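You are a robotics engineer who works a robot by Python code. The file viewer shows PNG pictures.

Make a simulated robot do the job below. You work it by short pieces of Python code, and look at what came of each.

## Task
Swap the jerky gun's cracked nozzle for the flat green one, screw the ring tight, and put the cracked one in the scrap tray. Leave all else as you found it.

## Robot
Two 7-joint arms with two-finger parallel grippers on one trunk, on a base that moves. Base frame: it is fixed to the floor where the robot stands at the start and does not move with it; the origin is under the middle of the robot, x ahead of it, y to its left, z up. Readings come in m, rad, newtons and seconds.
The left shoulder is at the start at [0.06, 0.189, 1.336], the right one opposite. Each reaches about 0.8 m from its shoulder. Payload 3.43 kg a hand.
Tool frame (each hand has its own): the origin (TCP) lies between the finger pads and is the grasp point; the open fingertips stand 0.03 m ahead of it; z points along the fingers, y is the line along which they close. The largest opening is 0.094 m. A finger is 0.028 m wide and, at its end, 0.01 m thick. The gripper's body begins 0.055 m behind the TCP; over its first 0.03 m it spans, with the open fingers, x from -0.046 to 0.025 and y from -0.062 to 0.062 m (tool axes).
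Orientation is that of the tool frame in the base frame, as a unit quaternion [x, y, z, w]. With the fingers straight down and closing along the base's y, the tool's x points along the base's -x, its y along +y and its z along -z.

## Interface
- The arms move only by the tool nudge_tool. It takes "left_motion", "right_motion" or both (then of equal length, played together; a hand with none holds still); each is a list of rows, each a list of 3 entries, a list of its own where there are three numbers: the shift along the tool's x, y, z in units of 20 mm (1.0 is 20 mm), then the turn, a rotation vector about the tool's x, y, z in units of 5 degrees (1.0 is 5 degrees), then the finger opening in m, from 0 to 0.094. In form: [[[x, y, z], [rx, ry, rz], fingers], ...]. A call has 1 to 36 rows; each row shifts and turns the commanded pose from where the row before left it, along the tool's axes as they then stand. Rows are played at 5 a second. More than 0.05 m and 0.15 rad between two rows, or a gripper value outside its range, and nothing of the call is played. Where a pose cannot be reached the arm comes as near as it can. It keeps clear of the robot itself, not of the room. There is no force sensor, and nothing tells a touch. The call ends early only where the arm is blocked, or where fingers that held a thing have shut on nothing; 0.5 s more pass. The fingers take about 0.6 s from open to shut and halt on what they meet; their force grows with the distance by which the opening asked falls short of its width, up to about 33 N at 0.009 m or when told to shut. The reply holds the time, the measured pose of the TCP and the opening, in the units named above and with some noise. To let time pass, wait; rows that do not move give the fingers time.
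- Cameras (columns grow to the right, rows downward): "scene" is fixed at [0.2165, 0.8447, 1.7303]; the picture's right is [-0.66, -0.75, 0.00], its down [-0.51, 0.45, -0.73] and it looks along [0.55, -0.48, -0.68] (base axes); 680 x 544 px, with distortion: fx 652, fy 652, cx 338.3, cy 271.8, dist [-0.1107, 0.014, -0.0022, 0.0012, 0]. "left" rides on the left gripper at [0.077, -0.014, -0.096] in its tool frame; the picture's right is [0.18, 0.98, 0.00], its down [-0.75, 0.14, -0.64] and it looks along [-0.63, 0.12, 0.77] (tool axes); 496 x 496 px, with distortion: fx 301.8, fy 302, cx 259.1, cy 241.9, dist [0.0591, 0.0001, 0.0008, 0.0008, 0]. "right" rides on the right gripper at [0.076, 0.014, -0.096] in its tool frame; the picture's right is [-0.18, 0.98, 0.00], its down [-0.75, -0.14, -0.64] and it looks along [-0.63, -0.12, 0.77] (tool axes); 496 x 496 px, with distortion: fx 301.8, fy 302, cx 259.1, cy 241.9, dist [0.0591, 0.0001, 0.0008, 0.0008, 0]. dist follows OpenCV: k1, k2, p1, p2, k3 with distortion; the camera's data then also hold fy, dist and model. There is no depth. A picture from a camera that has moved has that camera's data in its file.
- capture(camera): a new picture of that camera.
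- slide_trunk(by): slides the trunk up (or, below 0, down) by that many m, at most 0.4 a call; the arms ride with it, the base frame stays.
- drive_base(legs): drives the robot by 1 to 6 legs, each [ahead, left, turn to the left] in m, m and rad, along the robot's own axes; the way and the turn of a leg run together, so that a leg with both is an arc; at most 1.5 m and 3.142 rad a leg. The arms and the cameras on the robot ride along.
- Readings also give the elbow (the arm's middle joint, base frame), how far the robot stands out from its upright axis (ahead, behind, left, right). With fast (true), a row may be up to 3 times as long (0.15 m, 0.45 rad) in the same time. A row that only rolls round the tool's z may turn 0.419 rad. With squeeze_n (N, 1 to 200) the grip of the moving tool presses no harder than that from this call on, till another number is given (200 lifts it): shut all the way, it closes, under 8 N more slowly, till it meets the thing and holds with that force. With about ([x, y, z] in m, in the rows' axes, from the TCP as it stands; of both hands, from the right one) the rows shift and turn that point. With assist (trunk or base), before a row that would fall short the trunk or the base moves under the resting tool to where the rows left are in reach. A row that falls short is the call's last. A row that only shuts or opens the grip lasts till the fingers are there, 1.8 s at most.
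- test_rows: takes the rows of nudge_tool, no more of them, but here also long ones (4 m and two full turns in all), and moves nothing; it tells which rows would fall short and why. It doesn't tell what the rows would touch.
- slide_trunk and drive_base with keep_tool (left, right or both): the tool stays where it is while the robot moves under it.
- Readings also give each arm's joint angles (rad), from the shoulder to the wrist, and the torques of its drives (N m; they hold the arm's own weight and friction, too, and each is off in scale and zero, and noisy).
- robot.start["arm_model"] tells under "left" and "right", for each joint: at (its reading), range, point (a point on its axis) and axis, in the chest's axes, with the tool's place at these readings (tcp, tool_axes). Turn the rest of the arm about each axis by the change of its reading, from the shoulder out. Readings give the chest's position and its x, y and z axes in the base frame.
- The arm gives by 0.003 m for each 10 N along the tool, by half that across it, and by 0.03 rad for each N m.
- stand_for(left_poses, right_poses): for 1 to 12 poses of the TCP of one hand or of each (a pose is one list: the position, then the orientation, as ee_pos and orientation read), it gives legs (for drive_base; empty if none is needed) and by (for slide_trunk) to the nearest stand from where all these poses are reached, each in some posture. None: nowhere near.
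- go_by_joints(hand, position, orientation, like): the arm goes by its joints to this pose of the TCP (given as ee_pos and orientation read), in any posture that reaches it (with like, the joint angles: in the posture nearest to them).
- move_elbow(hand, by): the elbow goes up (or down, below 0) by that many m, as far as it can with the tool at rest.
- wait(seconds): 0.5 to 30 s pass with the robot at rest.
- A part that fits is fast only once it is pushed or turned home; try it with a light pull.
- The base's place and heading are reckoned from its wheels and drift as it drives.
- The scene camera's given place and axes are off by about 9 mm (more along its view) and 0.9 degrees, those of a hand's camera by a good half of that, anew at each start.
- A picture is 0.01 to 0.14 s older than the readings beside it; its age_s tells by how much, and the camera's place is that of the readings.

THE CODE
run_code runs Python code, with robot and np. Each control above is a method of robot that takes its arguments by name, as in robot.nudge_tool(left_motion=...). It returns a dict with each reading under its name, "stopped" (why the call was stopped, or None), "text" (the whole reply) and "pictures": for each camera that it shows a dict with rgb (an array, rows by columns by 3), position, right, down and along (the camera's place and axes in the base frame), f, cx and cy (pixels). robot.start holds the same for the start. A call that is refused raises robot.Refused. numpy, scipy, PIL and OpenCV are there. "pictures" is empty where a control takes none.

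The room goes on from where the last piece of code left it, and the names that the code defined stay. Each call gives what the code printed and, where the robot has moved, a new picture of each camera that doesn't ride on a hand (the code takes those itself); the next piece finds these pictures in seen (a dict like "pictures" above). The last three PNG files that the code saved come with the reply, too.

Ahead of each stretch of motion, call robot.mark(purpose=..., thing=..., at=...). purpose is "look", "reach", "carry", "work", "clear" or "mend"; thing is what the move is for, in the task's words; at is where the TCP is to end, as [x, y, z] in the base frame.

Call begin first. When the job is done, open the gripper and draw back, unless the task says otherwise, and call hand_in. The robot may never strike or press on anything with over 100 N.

Request:
begin()

```text
The code runs in /workdir/runs/start0.
time_s: 0.0
left_ee_pos: [0.2929, 0.3783, 1.306]
left_orientation: [0.0, 1.0, 0.0, 0.0]
left_finger_gap: 0.0942
left_joint angles: [0.681, 0.098, -0.019, 2.147, 0.0, 0.916, -0.681]
left_joint torques: [-0.57, -6.98, -6.01, -4.56, 0.0, -0.03, 0.02]
left_elbow: [0.1085, 0.2257, 1.6503]
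right_ee_pos: [0.2845, 0.0296, 1.3024]
right_orientation: [0.0, 1.0, 0.0, 0.0]
right_finger_gap: 0.094
right_joint angles: [-0.771, -0.007, 0.269, 1.936, 0.0, 0.942, 0.771]
right_joint torques: [0.2, -9.18, -7.62, -4.77, 0.05, 0.04, 0.01]
right_elbow: [0.1139, -0.1342, 1.6393]
trunk travel left (down, up): [-0.908, 0.082]
robot x, y, heading: [0.0011, 0.0044, -0.004]
stands out: [0.346, 0.23, 0.44, 0.28]
chest position: [-0.0002, 0.001, 1.3362]
chest axes: [[1.0, 0.0, -0.0005], [0.0, 1.0, -0.0009], [0.0005, 0.0009, 1.0]]
at 0 s; pictures: scene
```

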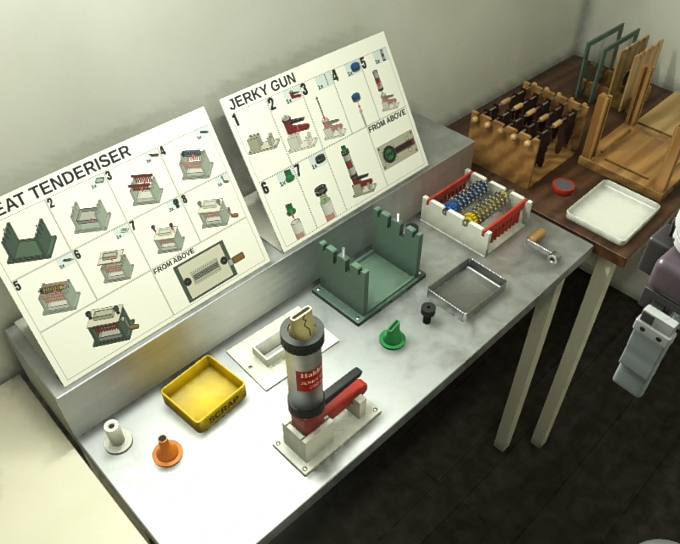

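```python
from PIL import Image
import cv2, json
s=robot.start
print(s.keys())
print({k:v for k,v in s['pictures']['scene'].items() if k!='rgb'})
print(s['arm_model'])
sc=s['pictures']['scene']
def save(p,name,box=None,k=1):
    im=Image.fromarray(np.asarray(p['rgb']).astype(np.uint8))
    if box: im=im.crop(box)
    if k!=1: im=im.resize((int(im.width*k),int(im.height*k)),Image.LANCZOS)
    im.save(name)
save(sc,'a.png',(240,270,460,490),5)
L=robot.capture(camera='left');R=robot.capture(camera='right')
print(L['text'])
save(L['pictures']['left'],'l.png',None,2);save(R['pictures']['right'],'r.png',None,2)
```

```text
dict_keys(['stopped', 'text', 'time_s', 'left_ee_pos', 'left_orientation', 'left_finger_gap', 'left_joint angles', 'left_joint torques', 'left_elbow', 'right_ee_pos', 'right_orientation', 'right_finger_gap', 'right_joint angles', 'right_joint torques', 'right_elbow', 'trunk travel left (down, up)', 'robot x, y, heading', 'stands out', 'chest position', 'chest axes', 'pictures', 'arm_model'])
{'position': array([0.2165, 0.8447, 1.7303]), 'right': array([-0.6569, -0.754 ,  0.    ]), 'down': array([-0.5149,  0.4486, -0.7305]), 'along': array([ 0.5508, -0.4799, -0.6829]), 'f': 652.0, 'cx': 338.3, 'cy': 271.8, 'fy': 652.0, 'dist': array([-0.1107,  0.014 , -0.0022,  0.0012,  0.    ]), 'model': 'radial', 'age_s': 0.047}
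{'left': {'at': [0.68015, 0.09774, -0.01937, 2.14675, 0.00052, 0.91543, -0.68103], 'range': [[-2.25147, 2.25147], [-0.31416, 2.70526], [-0.45379, 1.65806], [0.03491, 2.56563], [-2.86234, 2.86234], [-2.00713, 0.95993], [-3.00197, 3.00197]], 'point': [[0.0593, 0.1877, -0.0994], [0.0593, 0.1876, 0.0006], [0.0712, 0.1972, 0.1586], [0.1077, 0.2266, 0.3142], [0.1775, 0.2831, 0.2892], [0.291, 0.375, 0.1774], [0.2912, 0.3751, 0.1074]], 'axis': [[-0.0005, -0.0009, 1.0], [-0.6289, 0.7775, 0.0004], [-0.6289, 0.7775, 0.0004], [-0.6289, 0.7775, 0.0004], [-0.6172, -0.4996, 0.6078], [-0.6292, 0.7772, -0.0001], [-0.0016, -0.0012, 1.0]], 'slides': [False, False, False, False, False, False, False], 'tcp': [0.2914, 0.3752, -0.0276], 'tool_axes': [[-1.0, 0.0005, -0.0016], [0.0005, 1.0, 0.0012], [0.0016, 0.0012, -1.0]]}, 'right': {'at': [-0.77178, -0.00698, 0.26896, 1.93627, 0.00035, 0.94335, 0.77126], 'range': [[-2.25147, 2.25147], [-0.31416, 2.70526], [-0.45379, 1.65806], [0.03491, 2.56563], [-2.86234, 2.86234], [-2.00713, 0.95993], [-3.00197, 3.00197]], 'point': [[0.0593, -0.19, -0.0997], [0.0593, -0.1901, 0.0003], [0.0584, -0.191, 0.159], [0.1118, -0.1391, 0.3034], [0.1766, -0.076, 0.2808], [0.2834, 0.0279, 0.173], [0.2834, 0.028, 0.103]], 'axis': [[0.0005, 0.0009, -1.0], [-0.6974, 0.7167, 0.0003], [-0.6974, 0.7167, 0.0003], [-0.6974, 0.7167, 0.0003], [0.5805, 0.5651, -0.5863], [-0.6973, 0.7168, 0.0005], [0.0003, 0.0011, -1.0]], 'slides': [False, False, False, False, False, False, False], 'tcp': [0.2835, 0.0282, -0.032], 'tool_axes': [[-1.0, -0.0003, -0.0003], [-0.0003, 1.0, 0.0011], [0.0003, 0.0011, -1.0]]}}
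taken
at 0 s; pictures: a.png, l.png, r.png
```

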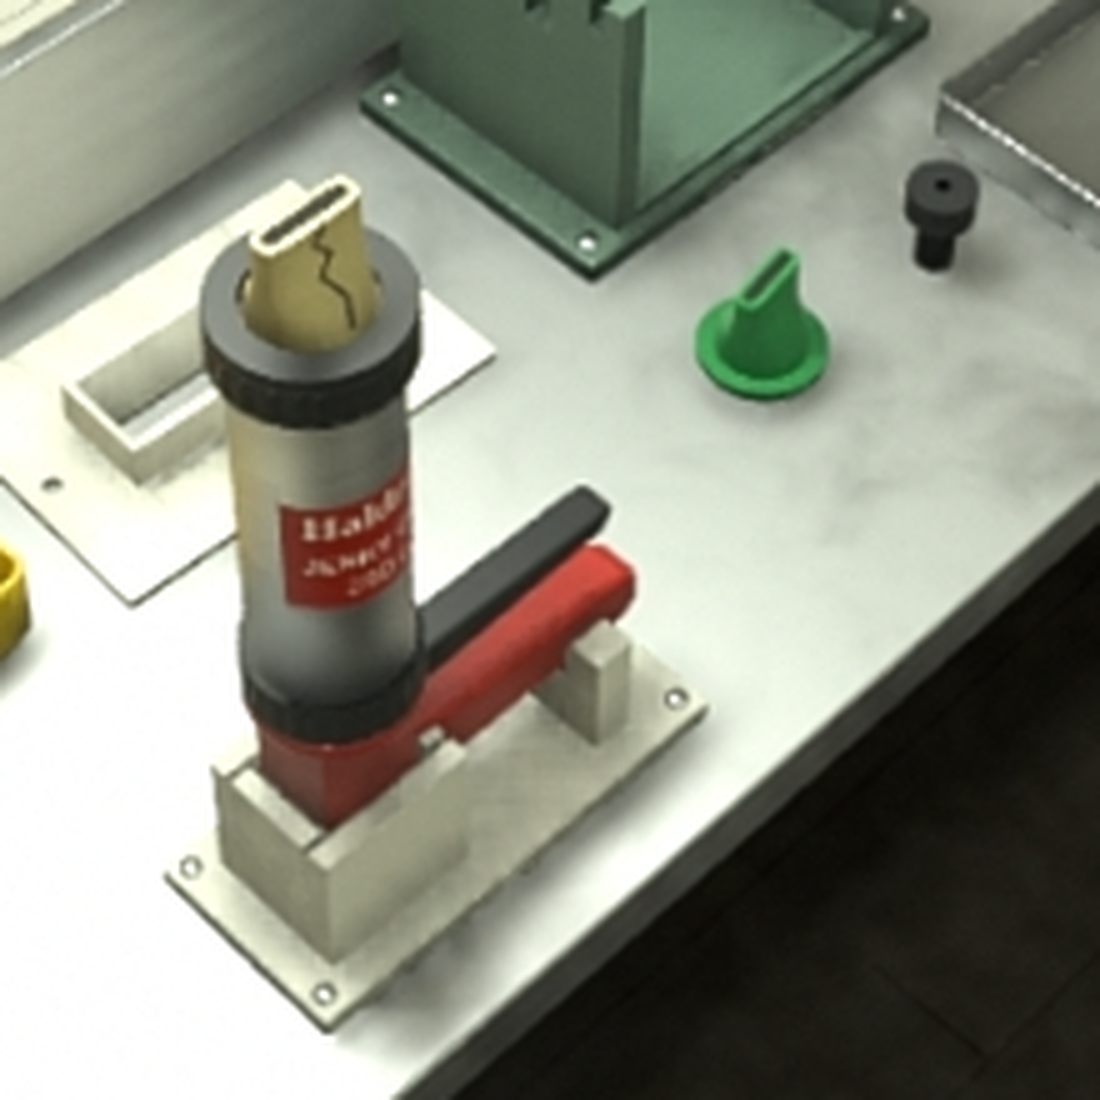

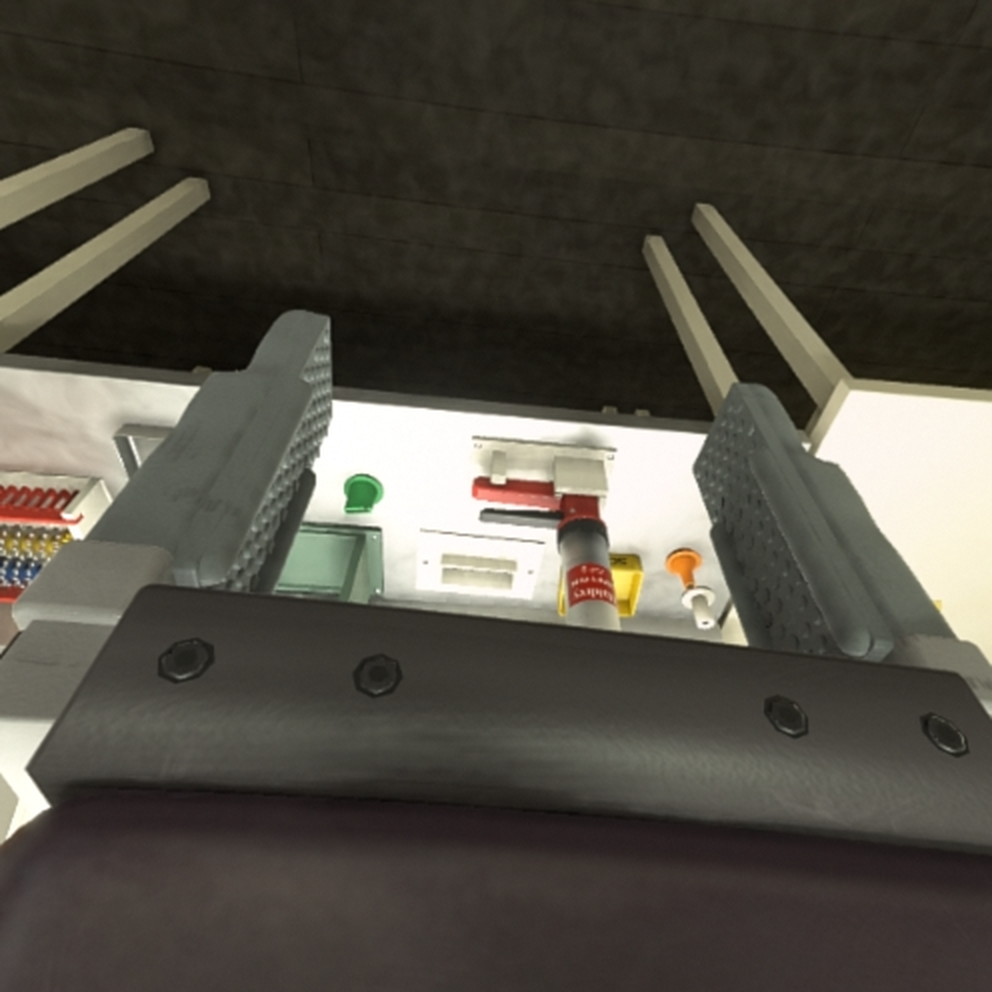

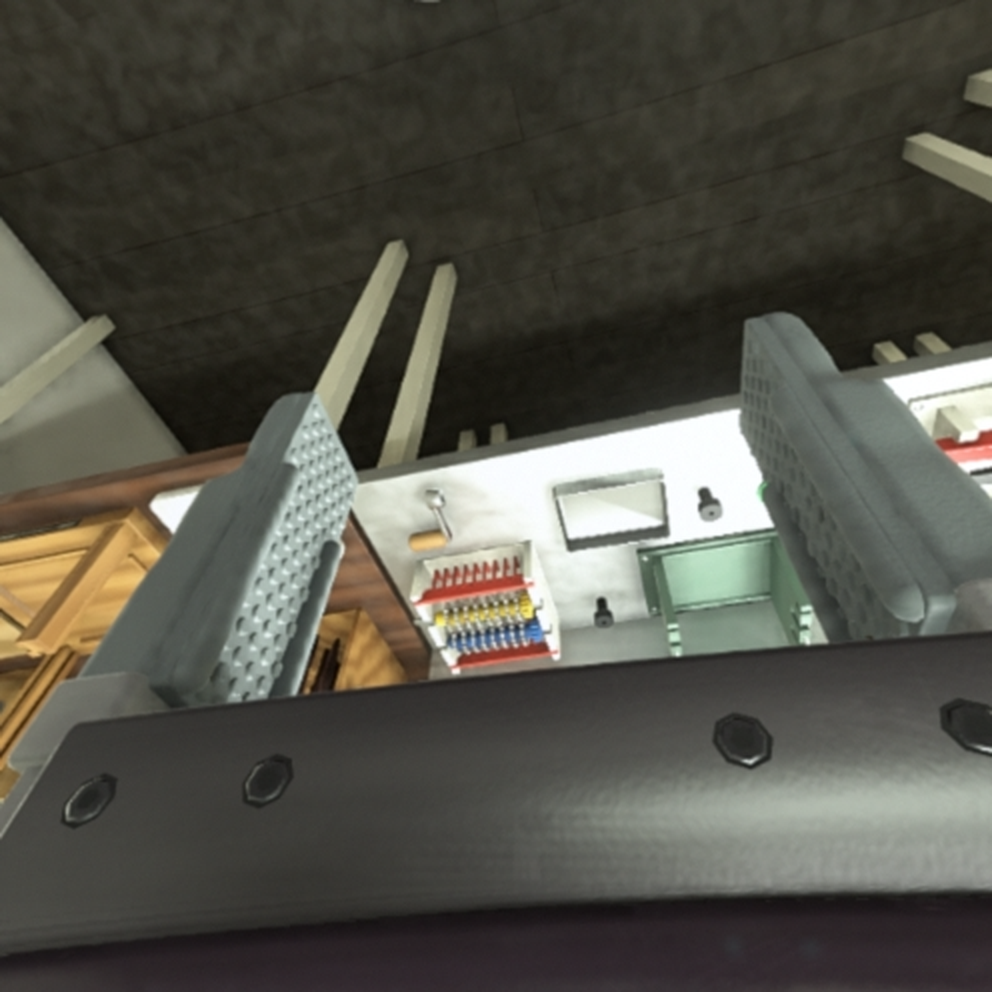

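```python
save(sc,'a.png',(215,25,435,255),5)
l0=L['pictures']['left']; r0=R['pictures']['right']
print({k:v for k,v in l0.items() if k!='rgb'})
save(l0,'l.png',(160,190,380,330),6)
save(sc,'b.png',(80,330,300,500),5)
```

```text
{'position': array([0.2156, 0.3641, 1.4034]), 'right': array([-1.833e-01,  9.831e-01, -9.000e-04]), 'down': array([0.7527, 0.141 , 0.6431]), 'along': array([ 0.6324,  0.1171, -0.7657]), 'f': 301.8, 'cx': 259.1, 'cy': 241.9, 'fy': 302.0, 'dist': array([0.0591, 0.0001, 0.0008, 0.0008, 0.    ]), 'model': 'radial', 'age_s': 0.035}
at 0 s; pictures: a.png, l.png, b.png
```

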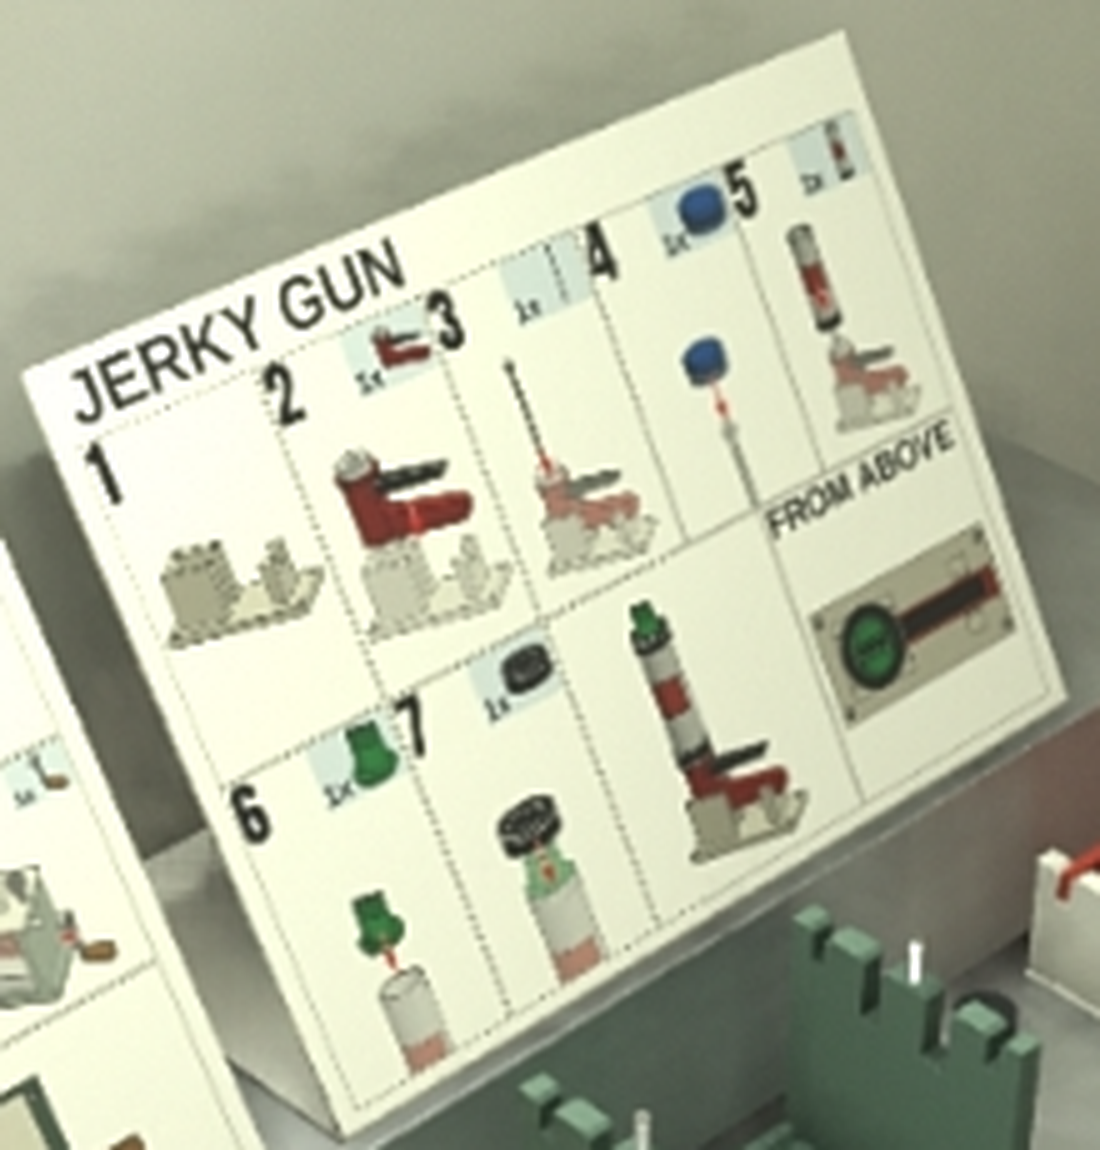

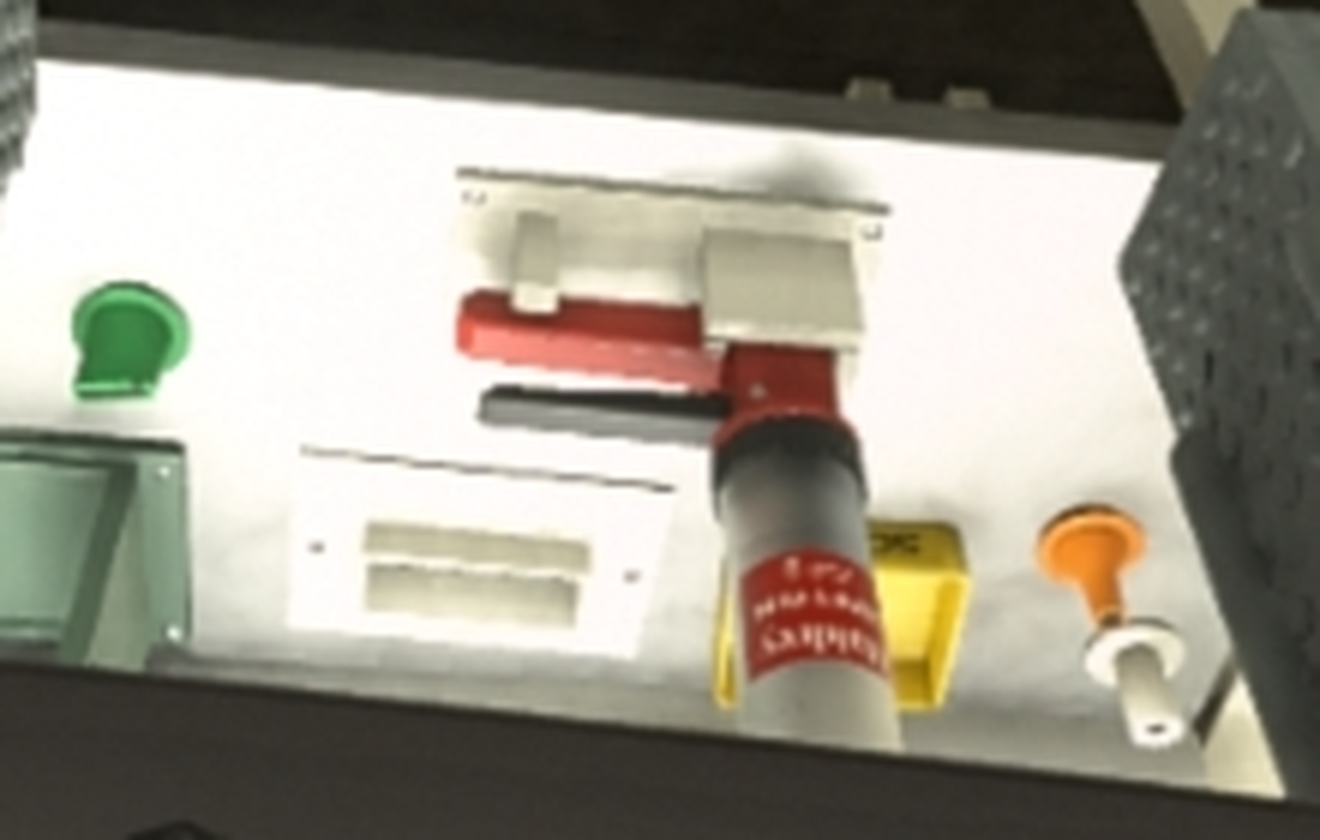

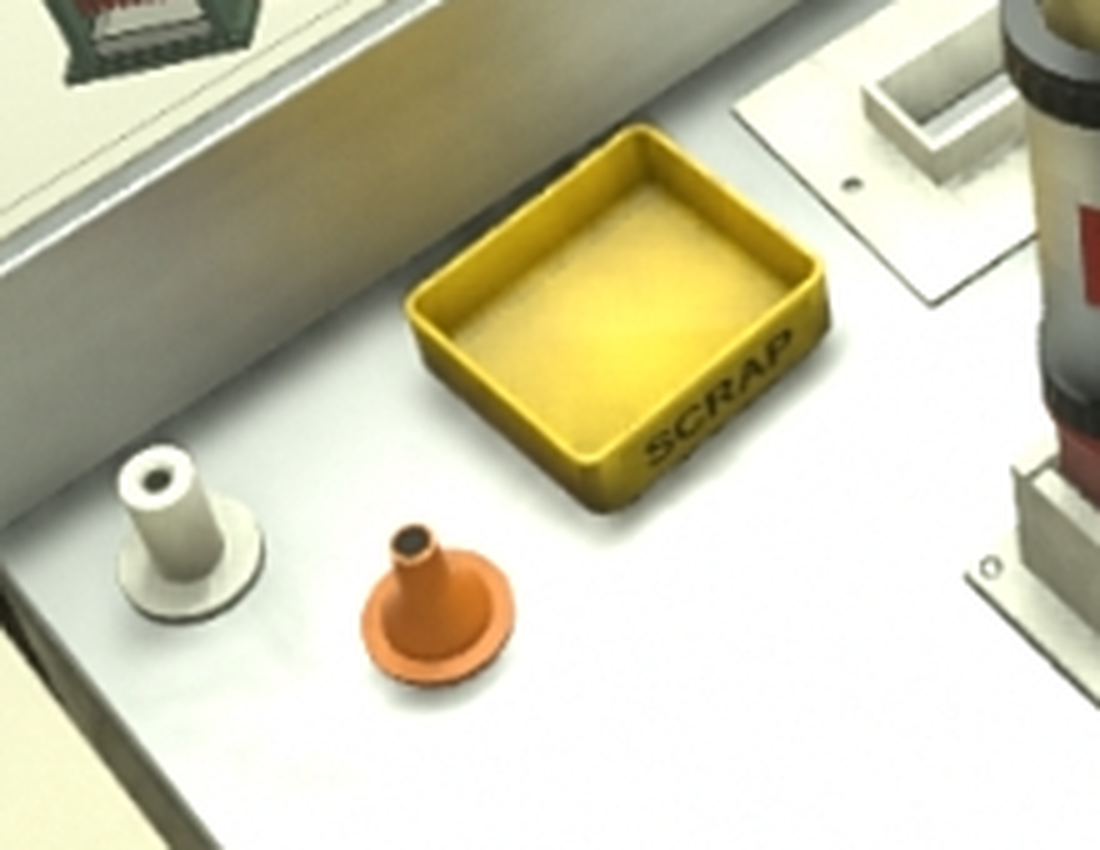

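```python
from scipy.spatial.transform import Rotation as Rot
np.set_printoptions(precision=4,suppress=True)
def KD(p):
    return np.array([[p['f'],0,p['cx']],[0,p.get('fy',p['f']),p['cy']],[0,0,1.]]),np.array(p['dist'],float)
def RM(p):
    M=np.array([p['right'],p['down'],p['along']],float); u,_,v=np.linalg.svd(M); return u@v
def ray(p,uv):
    K,D=KD(p)
    x=cv2.undistortPointsIter(np.array([[uv]],float),K,D,None,None,(3,50,1e-9))[0,0]
    d=RM(p).T@np.array([x[0],x[1],1]); return np.array(p['position'],float),d/np.linalg.norm(d)
def proj(p,X):
    K,D=KD(p); X=np.atleast_2d(np.array(X,float))
    Y=(X-p['position'])@RM(p).T
    return cv2.projectPoints(Y,np.zeros(3),np.zeros(3),K,D)[0][:,0]
def onz(p,uv,z):
    o,d=ray(p,uv); return o+d*(z-o[2])/d[2]
def tri(*obs):
    A=np.zeros((3,3));b=np.zeros(3);rs=[ray(*o) for o in obs]
    for o,d in rs:
        M=np.eye(3)-np.outer(d,d);A+=M;b+=M@o
    X=np.linalg.solve(A,b)
    return X,[round(float(np.linalg.norm(np.cross(X-o,d))),4) for o,d in rs]
def C(x0,y0,k): return lambda u,v:(x0+(u+.5)/k-.5,y0+(v+.5)/k-.5)
a=C(240,270,5);b=C(80,330,5);l=C(160,190,6)
P={'standFR':(a(676,698),l(474,197)),'standFL':(a(323,994),l(872,230)),'gflange':(a(763,347),l(131,329)),'gtip':(a(767,278),l(117,388)),
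't1':(a(588,242),l(163,470)),'t2':(a(390,98),l(174,632)),'hole':(a(52,485),l(631,576)),'white':(b(156,480),l(1156,728)),'orange':(b(412,543),l(1110,622))}
for k,(u,v) in P.items(): print(k,*tri((sc,u),(l0,v)))
```

```text
standFR [0.6434 0.3913 0.8337] [0.0059, 0.0059]
standFL [0.6321 0.5487 0.8343] [0.0077, 0.0077]
gflange [0.737  0.2609 0.8316] [0.0047, 0.0047]
gtip [0.7368 0.2622 0.8688] [0.0054, 0.0054]
t1 [0.8142 0.2769 0.8356] [0.0051, 0.0051]
t2 [0.9184 0.2864 0.8397] [0.005, 0.005]
hole [0.8516 0.4947 0.8318] [0.0069, 0.0069]
white [0.8632 0.7469 0.8758] [0.0089, 0.0089]
orange [0.7902 0.6967 0.8796] [0.0079, 0.0079]
at 0 s; pictures: none, as the robot has not moved
```

```python
zt=0.83
for n,uv in dict(FRc=a(707,712),FLc=a(328,1028),BLc=a(165,878),FR=a(676,698),FL=a(323,994),BL=a(190,866),g=a(763,347),tray=b(625,340),t1=b(600,510),t2=b(832,325),t3=b(420,360),orange=b(438,618),white=b(192,555),edge1=a(395,1097),edge2=a(1097,480),back1=b(0,530),back2=b(790,0),pl1=a(133,603),pl2=a(495,355)).items():
    print(n,onz(sc,uv,zt))
for z in np.arange(1.02,1.14,0.01):
    X=onz(sc,a(311,297),z); d=(X-sc['position'])@sc['along']
    print(X, 44/652*d)
print(proj(sc,[s['left_ee_pos'],s['right_ee_pos']]))
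print(tri((sc,a(431,738)),(l0,l(757,390))))
save(sc,'a.png',(580,200,680,420),5)
save(sc,'b.png',(270,295,340,370),14)
save(sc,'c.png',(365,305,420,360),16)
```

```text
FRc [0.6404 0.3819 0.83  ]
FLc [0.6321 0.55   0.83  ]
BLc [0.7072 0.5556 0.83  ]
FR [0.6512 0.3857 0.83  ]
FL [0.6422 0.5437 0.83  ]
BL [0.7055 0.5469 0.83  ]
g [0.7426 0.2559 0.83  ]
tray [0.8562 0.5872 0.83  ]
t1 [0.8043 0.6306 0.83  ]
t2 [0.8156 0.5301 0.83  ]
t3 [0.8943 0.6451 0.83  ]
orange [0.8035 0.6921 0.83  ]
white [0.8752 0.7419 0.83  ]
edge1 [0.6007 0.5495 0.83  ]
edge2 [0.6204 0.2109 0.83  ]
back1 [0.9245 0.7868 0.83  ]
back2 [0.9469 0.456  0.83  ]
pl1 [0.8007 0.4985 0.83  ]
pl2 [0.804  0.3321 0.83  ]
[0.7321 0.4662 1.02  ] 0.06416030363289774
[0.7249 0.4715 1.03  ] 0.06325701905408741
[0.7176 0.4768 1.04  ] 0.062353734475277076
[0.7104 0.4822 1.05  ] 0.061450449896466745
[0.7031 0.4875 1.06  ] 0.06054716531765641
[0.6958 0.4928 1.07  ] 0.05964388073884608
[0.6886 0.4981 1.08  ] 0.05874059616003574
[0.6813 0.5035 1.09  ] 0.05783731158122541
[0.6741 0.5088 1.1   ] 0.056934027002415094
[0.6668 0.5141 1.11  ] 0.05603074242360476
[0.6596 0.5195 1.12  ] 0.05512745784479443
[0.6523 0.5248 1.13  ] 0.05422417326598409
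[[681.0316 341.1109]
 [821.9816 196.2102]]
(array([0.6396, 0.4996, 0.9241]), [0.0031, 0.0031])
at 0 s; pictures: a.png, b.png, c.png
```

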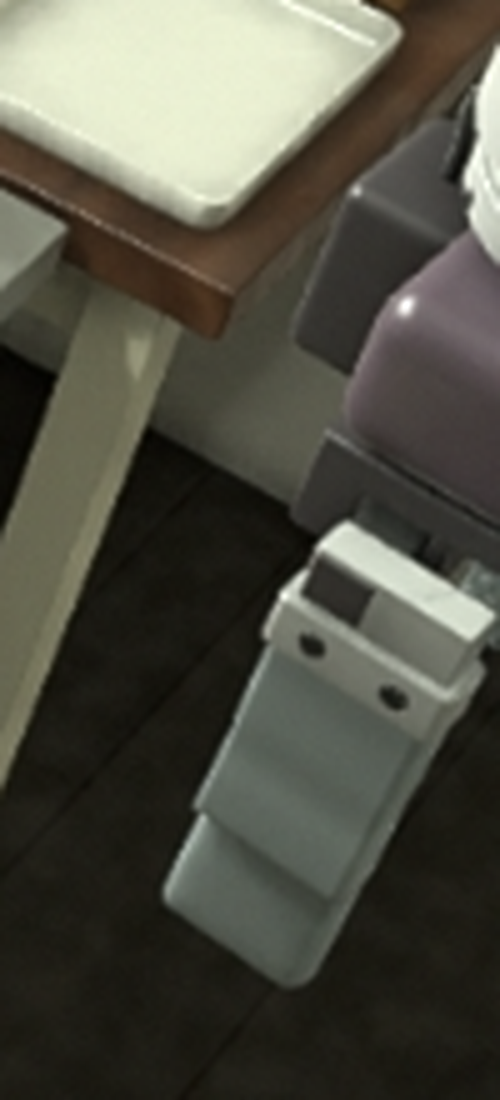

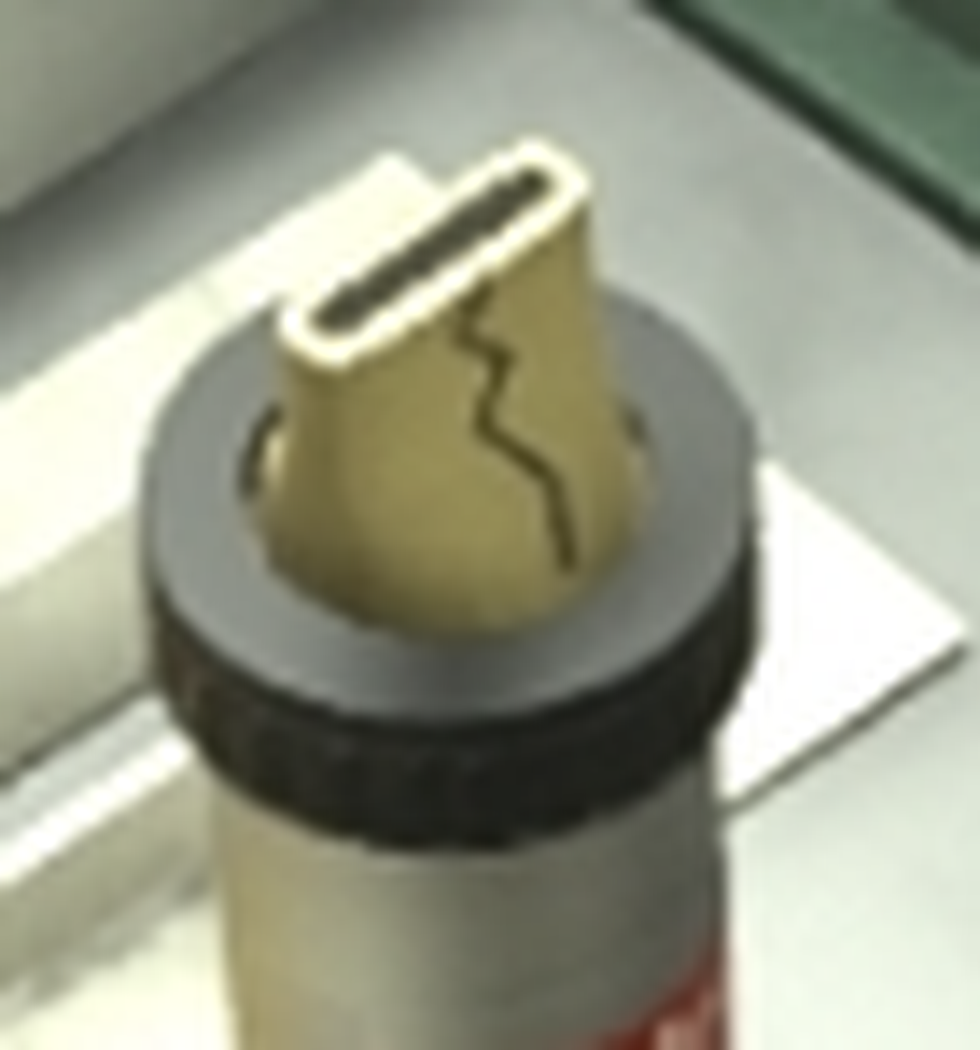

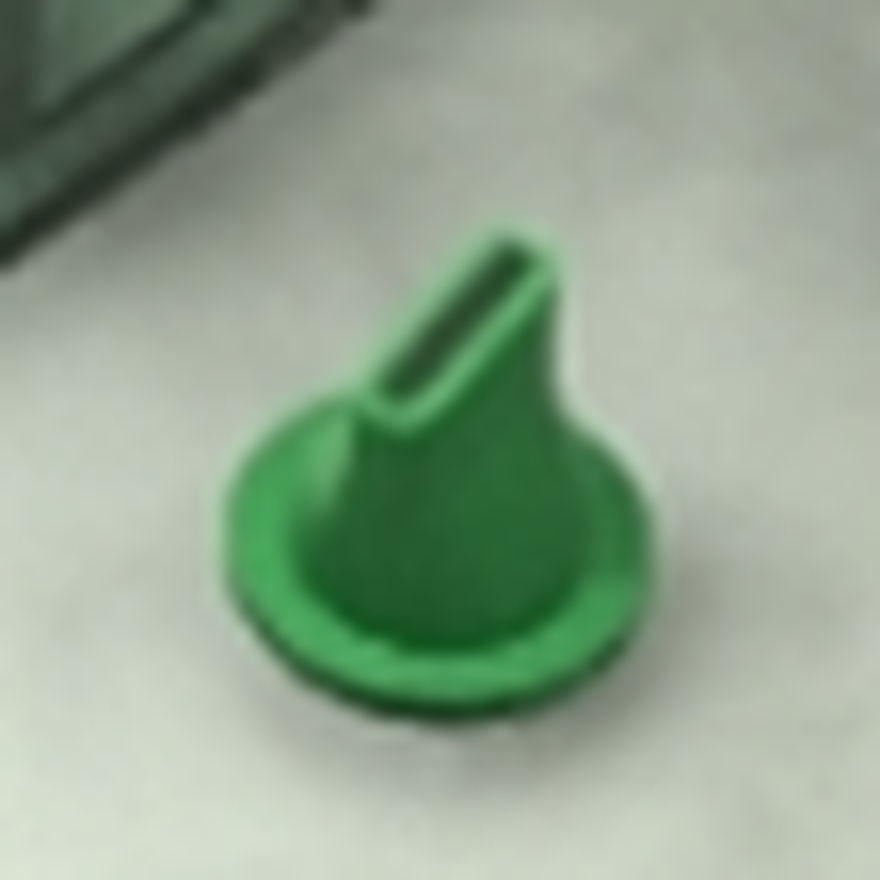

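```python
from scipy.optimize import least_squares
R0=Rot.from_quat([0,1,0,0])
def Ry(yaw): return Rot.from_euler('z',yaw,degrees=True)*R0
def pose(p,yaw): return [float(x) for x in p]+[float(x) for x in Ry(yaw).as_quat()]
r=robot.stand_for(left_poses=[pose([.67,.515,1.15],90),pose([.67,.515,1.21],90),pose([.85,.59,.89],0),pose([.74,.26,.885],-70)],right_poses=[pose([.67,.515,1.12],-100),pose([.67,.515,1.2],-100),pose([.67,.515,1.12],200)])
print(r)
AM=s['arm_model']
def fk(h,q):
    m=AM[h];R=np.eye(3);t=np.zeros(3);pts=[]
    for i in range(7):
        p=np.array(m['point'][i]);ax=np.array(m['axis'][i]);ax/=np.linalg.norm(ax)
        pts.append(R@p+t)
        Ri=Rot.from_rotvec(ax*(q[i]-m['at'][i])).as_matrix()
        t=R@(p-Ri@p)+t;R=R@Ri
    return R@np.array(m['tcp'])+t,R@np.array(m['tool_axes']).T,np.array(pts)
def ik(h,p,Rt,chest,q0=None):
    m=AM[h];rg=np.array(m['range']);q0=np.array(m['at'] if q0 is None else q0)
    def f(q):
        P_,R_,_=fk(h,q);return np.r_[(P_+chest-p),0.3*Rot.from_matrix(R_@Rt.as_matrix().T).as_rotvec(),1e-3*(q-q0)]
    o=least_squares(f,np.clip(q0,rg[:,0]+1e-3,rg[:,1]-1e-3),bounds=(rg[:,0],rg[:,1]))
    return o.x,np.linalg.norm(o.fun[:6]),fk(h,o.x)[2]+chest
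for ch in ([.32,.33,1.336],[.31,.37,1.336]):
  print(ch)
  for h,p,y in [('left',[.67,.515,1.15],90),('left',[.85,.59,.89],0),('left',[.74,.26,.885],-70),('right',[.67,.515,1.12],-100),('right',[.67,.515,1.2],-100)]:
    q,e,pts=ik(h,np.array(p),Ry(y),np.array(ch));print(h,p,q,round(e,4),pts[3],pts[4],pts[5])
print(onz(sc,C(365,305,16)(385,400),.868),onz(sc,C(365,305,16)(525,248),.868))
print(onz(sc,C(270,295,14)(315,330),1.14),onz(sc,C(270,295,14)(548,175),1.14))
for uv in [(65,386),(271,260),(284,252),(429,165),(55,400),(10,335),(206,108),(220,98)]:
    print(uv,[onz(sc,uv,z) for z in (.93,.96,1.0)])
```

```text
{'stopped': None, 'text': 'legs: None\nby: None', 'legs': None, 'by': None, 'pictures': {}}
[0.32, 0.33, 1.336]
left [0.67, 0.515, 1.15] [-0.0087  0.3378  0.2508  2.2208  0.0031  0.3328  1.5764] 0.0 [0.5487 0.5159 1.5992] [0.6098 0.5154 1.5288] [0.6699 0.5151 1.355 ]
left [0.85, 0.59, 0.89] [ 0.1524  1.513   0.0198  1.1202  0.0018  0.4892 -0.154 ] 0.0 [0.694  0.5659 1.3174] [0.7645 0.5768 1.2574] [0.8499 0.5901 1.095 ]
left [0.74, 0.26, 0.885] [-0.6205  1.4279  0.0971  1.2641  0.0031  0.3523 -0.6042] 0.0 [0.6374 0.3331 1.3318] [0.6883 0.2968 1.2626] [0.74   0.2601 1.09  ]
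right [0.67, 0.515, 1.12] [-0.9116  0.7757  0.2662  1.3546 -0.0002  0.7461  2.657 ] 0.0 [0.5419 0.3498 1.5   ] [0.5935 0.4164 1.46  ] [0.67  0.515 1.325]
right [0.67, 0.515, 1.2] [-0.9116  0.65    0.204   1.3679 -0.0002  0.9207  2.657 ] 0.0 [0.5252 0.3283 1.541 ] [0.5803 0.3993 1.5163] [0.67  0.515 1.405]
[0.31, 0.37, 1.336]
left [0.67, 0.515, 1.15] [-0.1405  0.3698  0.2327  2.1794  0.0031  0.3601  1.7083] 0.0 [0.5433 0.5327 1.5958] [0.6057 0.524  1.5271] [0.6699 0.5151 1.355 ]
left [0.85, 0.59, 0.89] [ 0.067   1.5324  0.0063  1.0889  0.0018  0.5145 -0.0687] 0.0 [0.687  0.5789 1.3133] [0.7596 0.5839 1.2551] [0.8499 0.5901 1.095 ]
left [0.74, 0.26, 0.885] [-0.6768  1.5275  0.0181  1.1091  0.0022  0.4867 -0.547 ] 0.0 [0.6173 0.3583 1.3128] [0.6728 0.3138 1.2526] [0.74   0.2601 1.09  ]
right [0.67, 0.515, 1.12] [-0.8395  0.6904  0.3194  1.4557 -0.0003  0.6771  2.5851] 0.0 [0.5388 0.3688 1.514 ] [0.593  0.4293 1.4683] [0.67  0.515 1.325]
right [0.67, 0.515, 1.2] [-0.8396  0.5592  0.2506  1.4741 -0.0003  0.8587  2.5851] 0.0 [0.5181 0.3458 1.5554] [0.577  0.4114 1.5252] [0.67  0.515 1.405]
[0.7405 0.27   0.868 ] [0.7465 0.2422 0.868 ]
[0.667  0.5279 1.14  ] [0.6682 0.5004 1.14  ]
(65, 386) [array([0.9442, 0.7714, 0.93  ]), array([0.917 , 0.7741, 0.96  ]), array([0.8806, 0.7778, 1.    ])]
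(271, 260) [array([0.967 , 0.3547, 0.93  ]), array([0.9389, 0.373 , 0.96  ]), array([0.9014, 0.3975, 1.    ])]
(284, 252) [array([0.9689, 0.3231, 0.93  ]), array([0.9407, 0.3426, 0.96  ]), array([0.9031, 0.3687, 1.    ])]
(429, 165) [array([ 0.9896, -0.0922,  0.93  ]), array([ 0.9606, -0.0571,  0.96  ]), array([ 0.922 , -0.0102,  1.    ])]
(55, 400) [array([0.9293, 0.7949, 0.93  ]), array([0.9026, 0.7968, 0.96  ]), array([0.8669, 0.7993, 1.    ])]
(10, 335) [array([1.1059, 0.7999, 0.93  ]), array([1.0726, 0.8016, 0.96  ]), array([1.0281, 0.8038, 1.    ])]
(206, 108) [array([1.5297, 0.1386, 0.93  ]), array([1.4804, 0.1651, 0.96  ]), array([1.4148, 0.2004, 1.    ])]
(220, 98) [array([1.5498, 0.0838, 0.93  ]), array([1.4998, 0.1123, 0.96  ]), array([1.4332, 0.1504, 1.    ])]
at 0 s; pictures: scene
```

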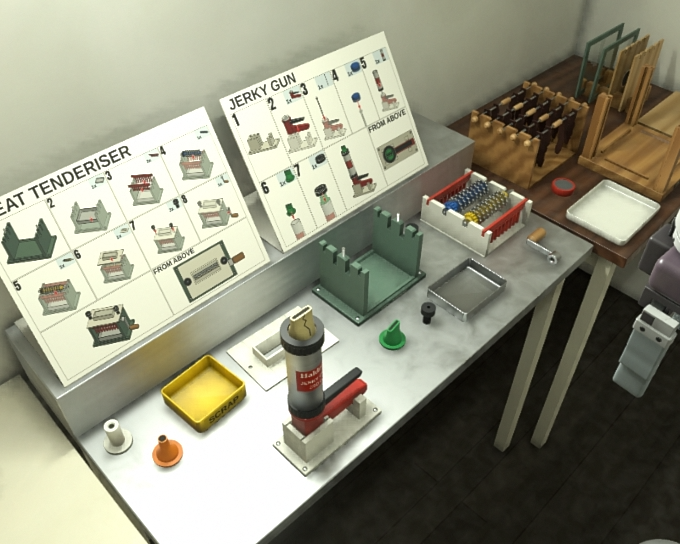

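```python
robot.mark(purpose='reach',thing='ring',at=[0.67,0.515,1.12])
r=robot.drive_base(legs=[[0.33,0.345,0.0]])
print(r['text'])
views=[('left',l0),('right',r0)]
def cap(c):
    p=robot.capture(camera=c)['pictures'][c]
    views.append((c,p));return p
l1=cap('left');r1=cap('right')
save(l1,'l.png',None,2);save(r1,'r.png',None,2)
```

```text
time_s: 3.0
left_ee_pos: [0.6242, 0.7235, 1.3083]
left_orientation: [-0.002, 1.0, 0.0, 0.001]
left_finger_gap: 0.0942
left_joint angles: [0.679, 0.098, -0.019, 2.145, 0.0, 0.918, -0.681]
left_joint torques: [-0.16, -6.4, -5.9, -4.85, 0.05, -0.08, 0.06]
left_elbow: [0.4403, 0.5757, 1.6477]
right_ee_pos: [0.6167, 0.3767, 1.3032]
right_orientation: [-0.003, 1.0, 0.0, 0.0]
right_finger_gap: 0.094
right_joint angles: [-0.77, -0.007, 0.269, 1.937, 0.0, 0.944, 0.77]
right_joint torques: [-0.34, -8.35, -7.98, -5.03, 0.01, 0.08, 0.02]
right_elbow: [0.4488, 0.2119, 1.6397]
trunk travel left (down, up): [-0.908, 0.082]
robot x, y, heading: [0.3347, 0.3519, 0.005]
stands out: [0.345, 0.264, 0.438, 0.282]
chest position: [0.3339, 0.3466, 1.3361]
chest axes: [[1.0, 0.0049, 0.0007], [-0.0049, 1.0, 0.0003], [-0.0007, -0.0004, 1.0]]
at 3 s; pictures: scene, l.png, r.png
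```

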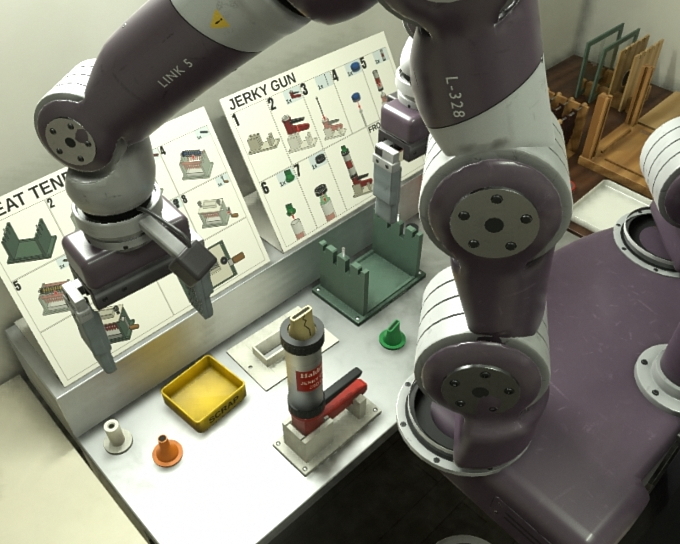

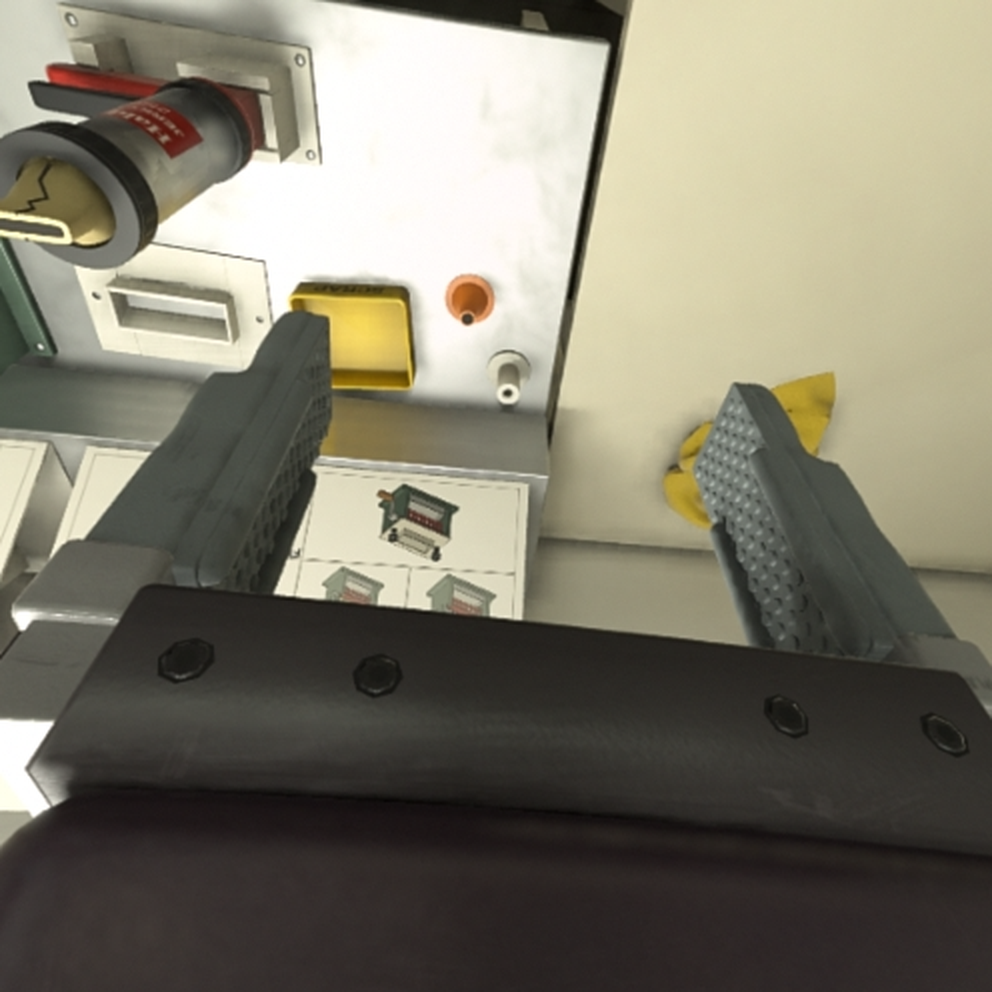

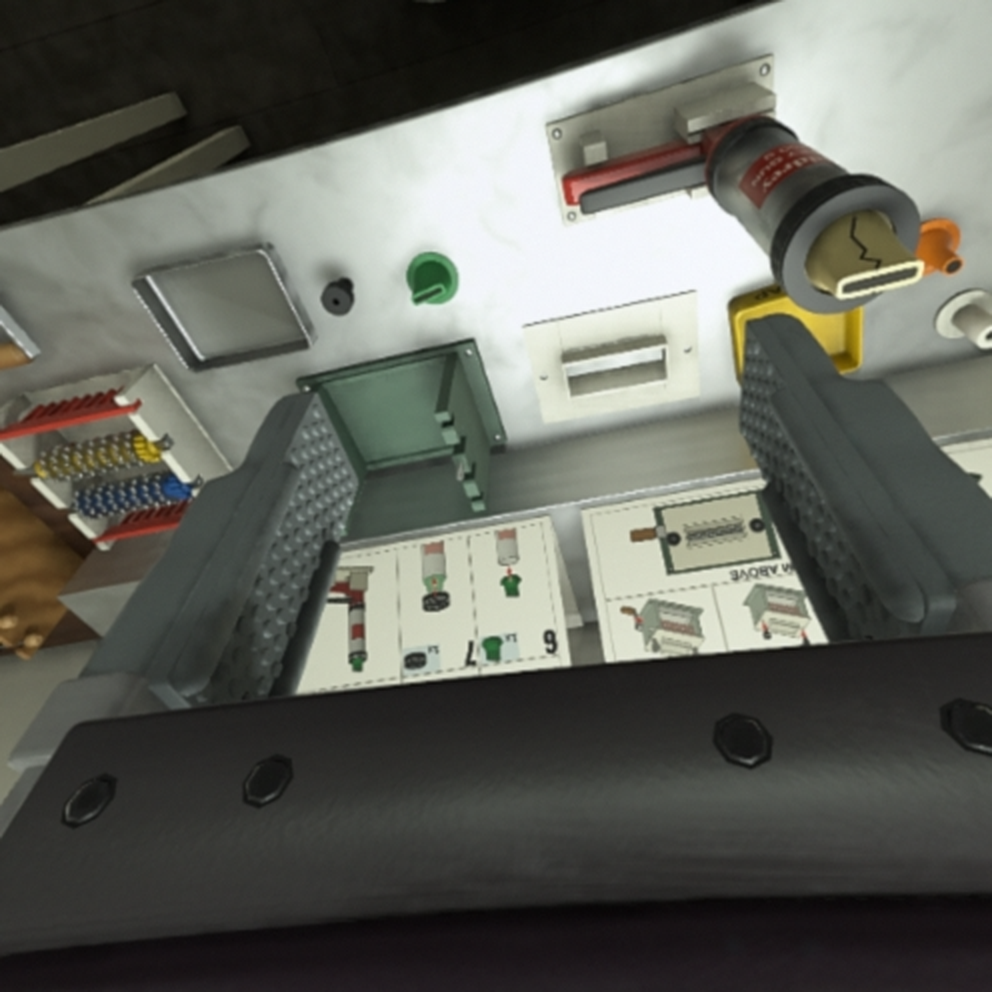

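```python
st1=r; sc1=seen['scene']
d=C(0,0,2);e=C(270,295,14)
print('crack end',tri((sc,e(570,570)),(l1,d(50,160)),(r1,d(855,215))))
print('slot left',tri((sc,e(322,325)),(l1,d(62,232)),(r1,d(913,270))),tri((l1,d(62,232)),(r1,d(913,270))))
print('slot right',tri((sc,e(540,180)),(r1,d(845,288))))
print('ring',tri((sc,e(450,485)),(l1,d(66,199)),(r1,d(851,248))),tri((l1,d(66,199)),(r1,d(851,248))))
print('FL',tri((l1,d(300,60)),(r1,d(765,70))),'FR',tri((l1,d(72,20)),(r1,d(557,133))),'orange',tri((l1,d(467,319)),(r1,d(953,266))))
print(robot.capture(camera='right').keys())
save(r1,'a.png',(190,255,290,340),11)
save(r1,'r.png',(345,50,485,170),8)
save(l1,'l.png',(0,20,140,140),8)
```

```text
crack end (array([0.6506, 0.52  , 1.1114]), [0.006, 0.0053, 0.0012])
slot left (array([0.6675, 0.5339, 1.1401]), [0.0063, 0.0056, 0.0012]) (array([0.67  , 0.5376, 1.1359]), [0.0, 0.0])
slot right (array([0.665 , 0.5054, 1.1471]), [0.0018, 0.0018])
ring (array([0.6658, 0.5213, 1.1108]), [0.0059, 0.0053, 0.0009]) (array([0.668 , 0.5245, 1.106 ]), [0.0002, 0.0002])
FL (array([0.6342, 0.5591, 0.8443]), [0.0008, 0.0008]) FR (array([0.6452, 0.4023, 0.842 ]), [0.0001, 0.0001]) orange (array([0.7938, 0.708 , 0.8854]), [0.002, 0.002])
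dict_keys(['stopped', 'text', 'taken', 'pictures'])
at 3 s; pictures: a.png, r.png, l.png
```

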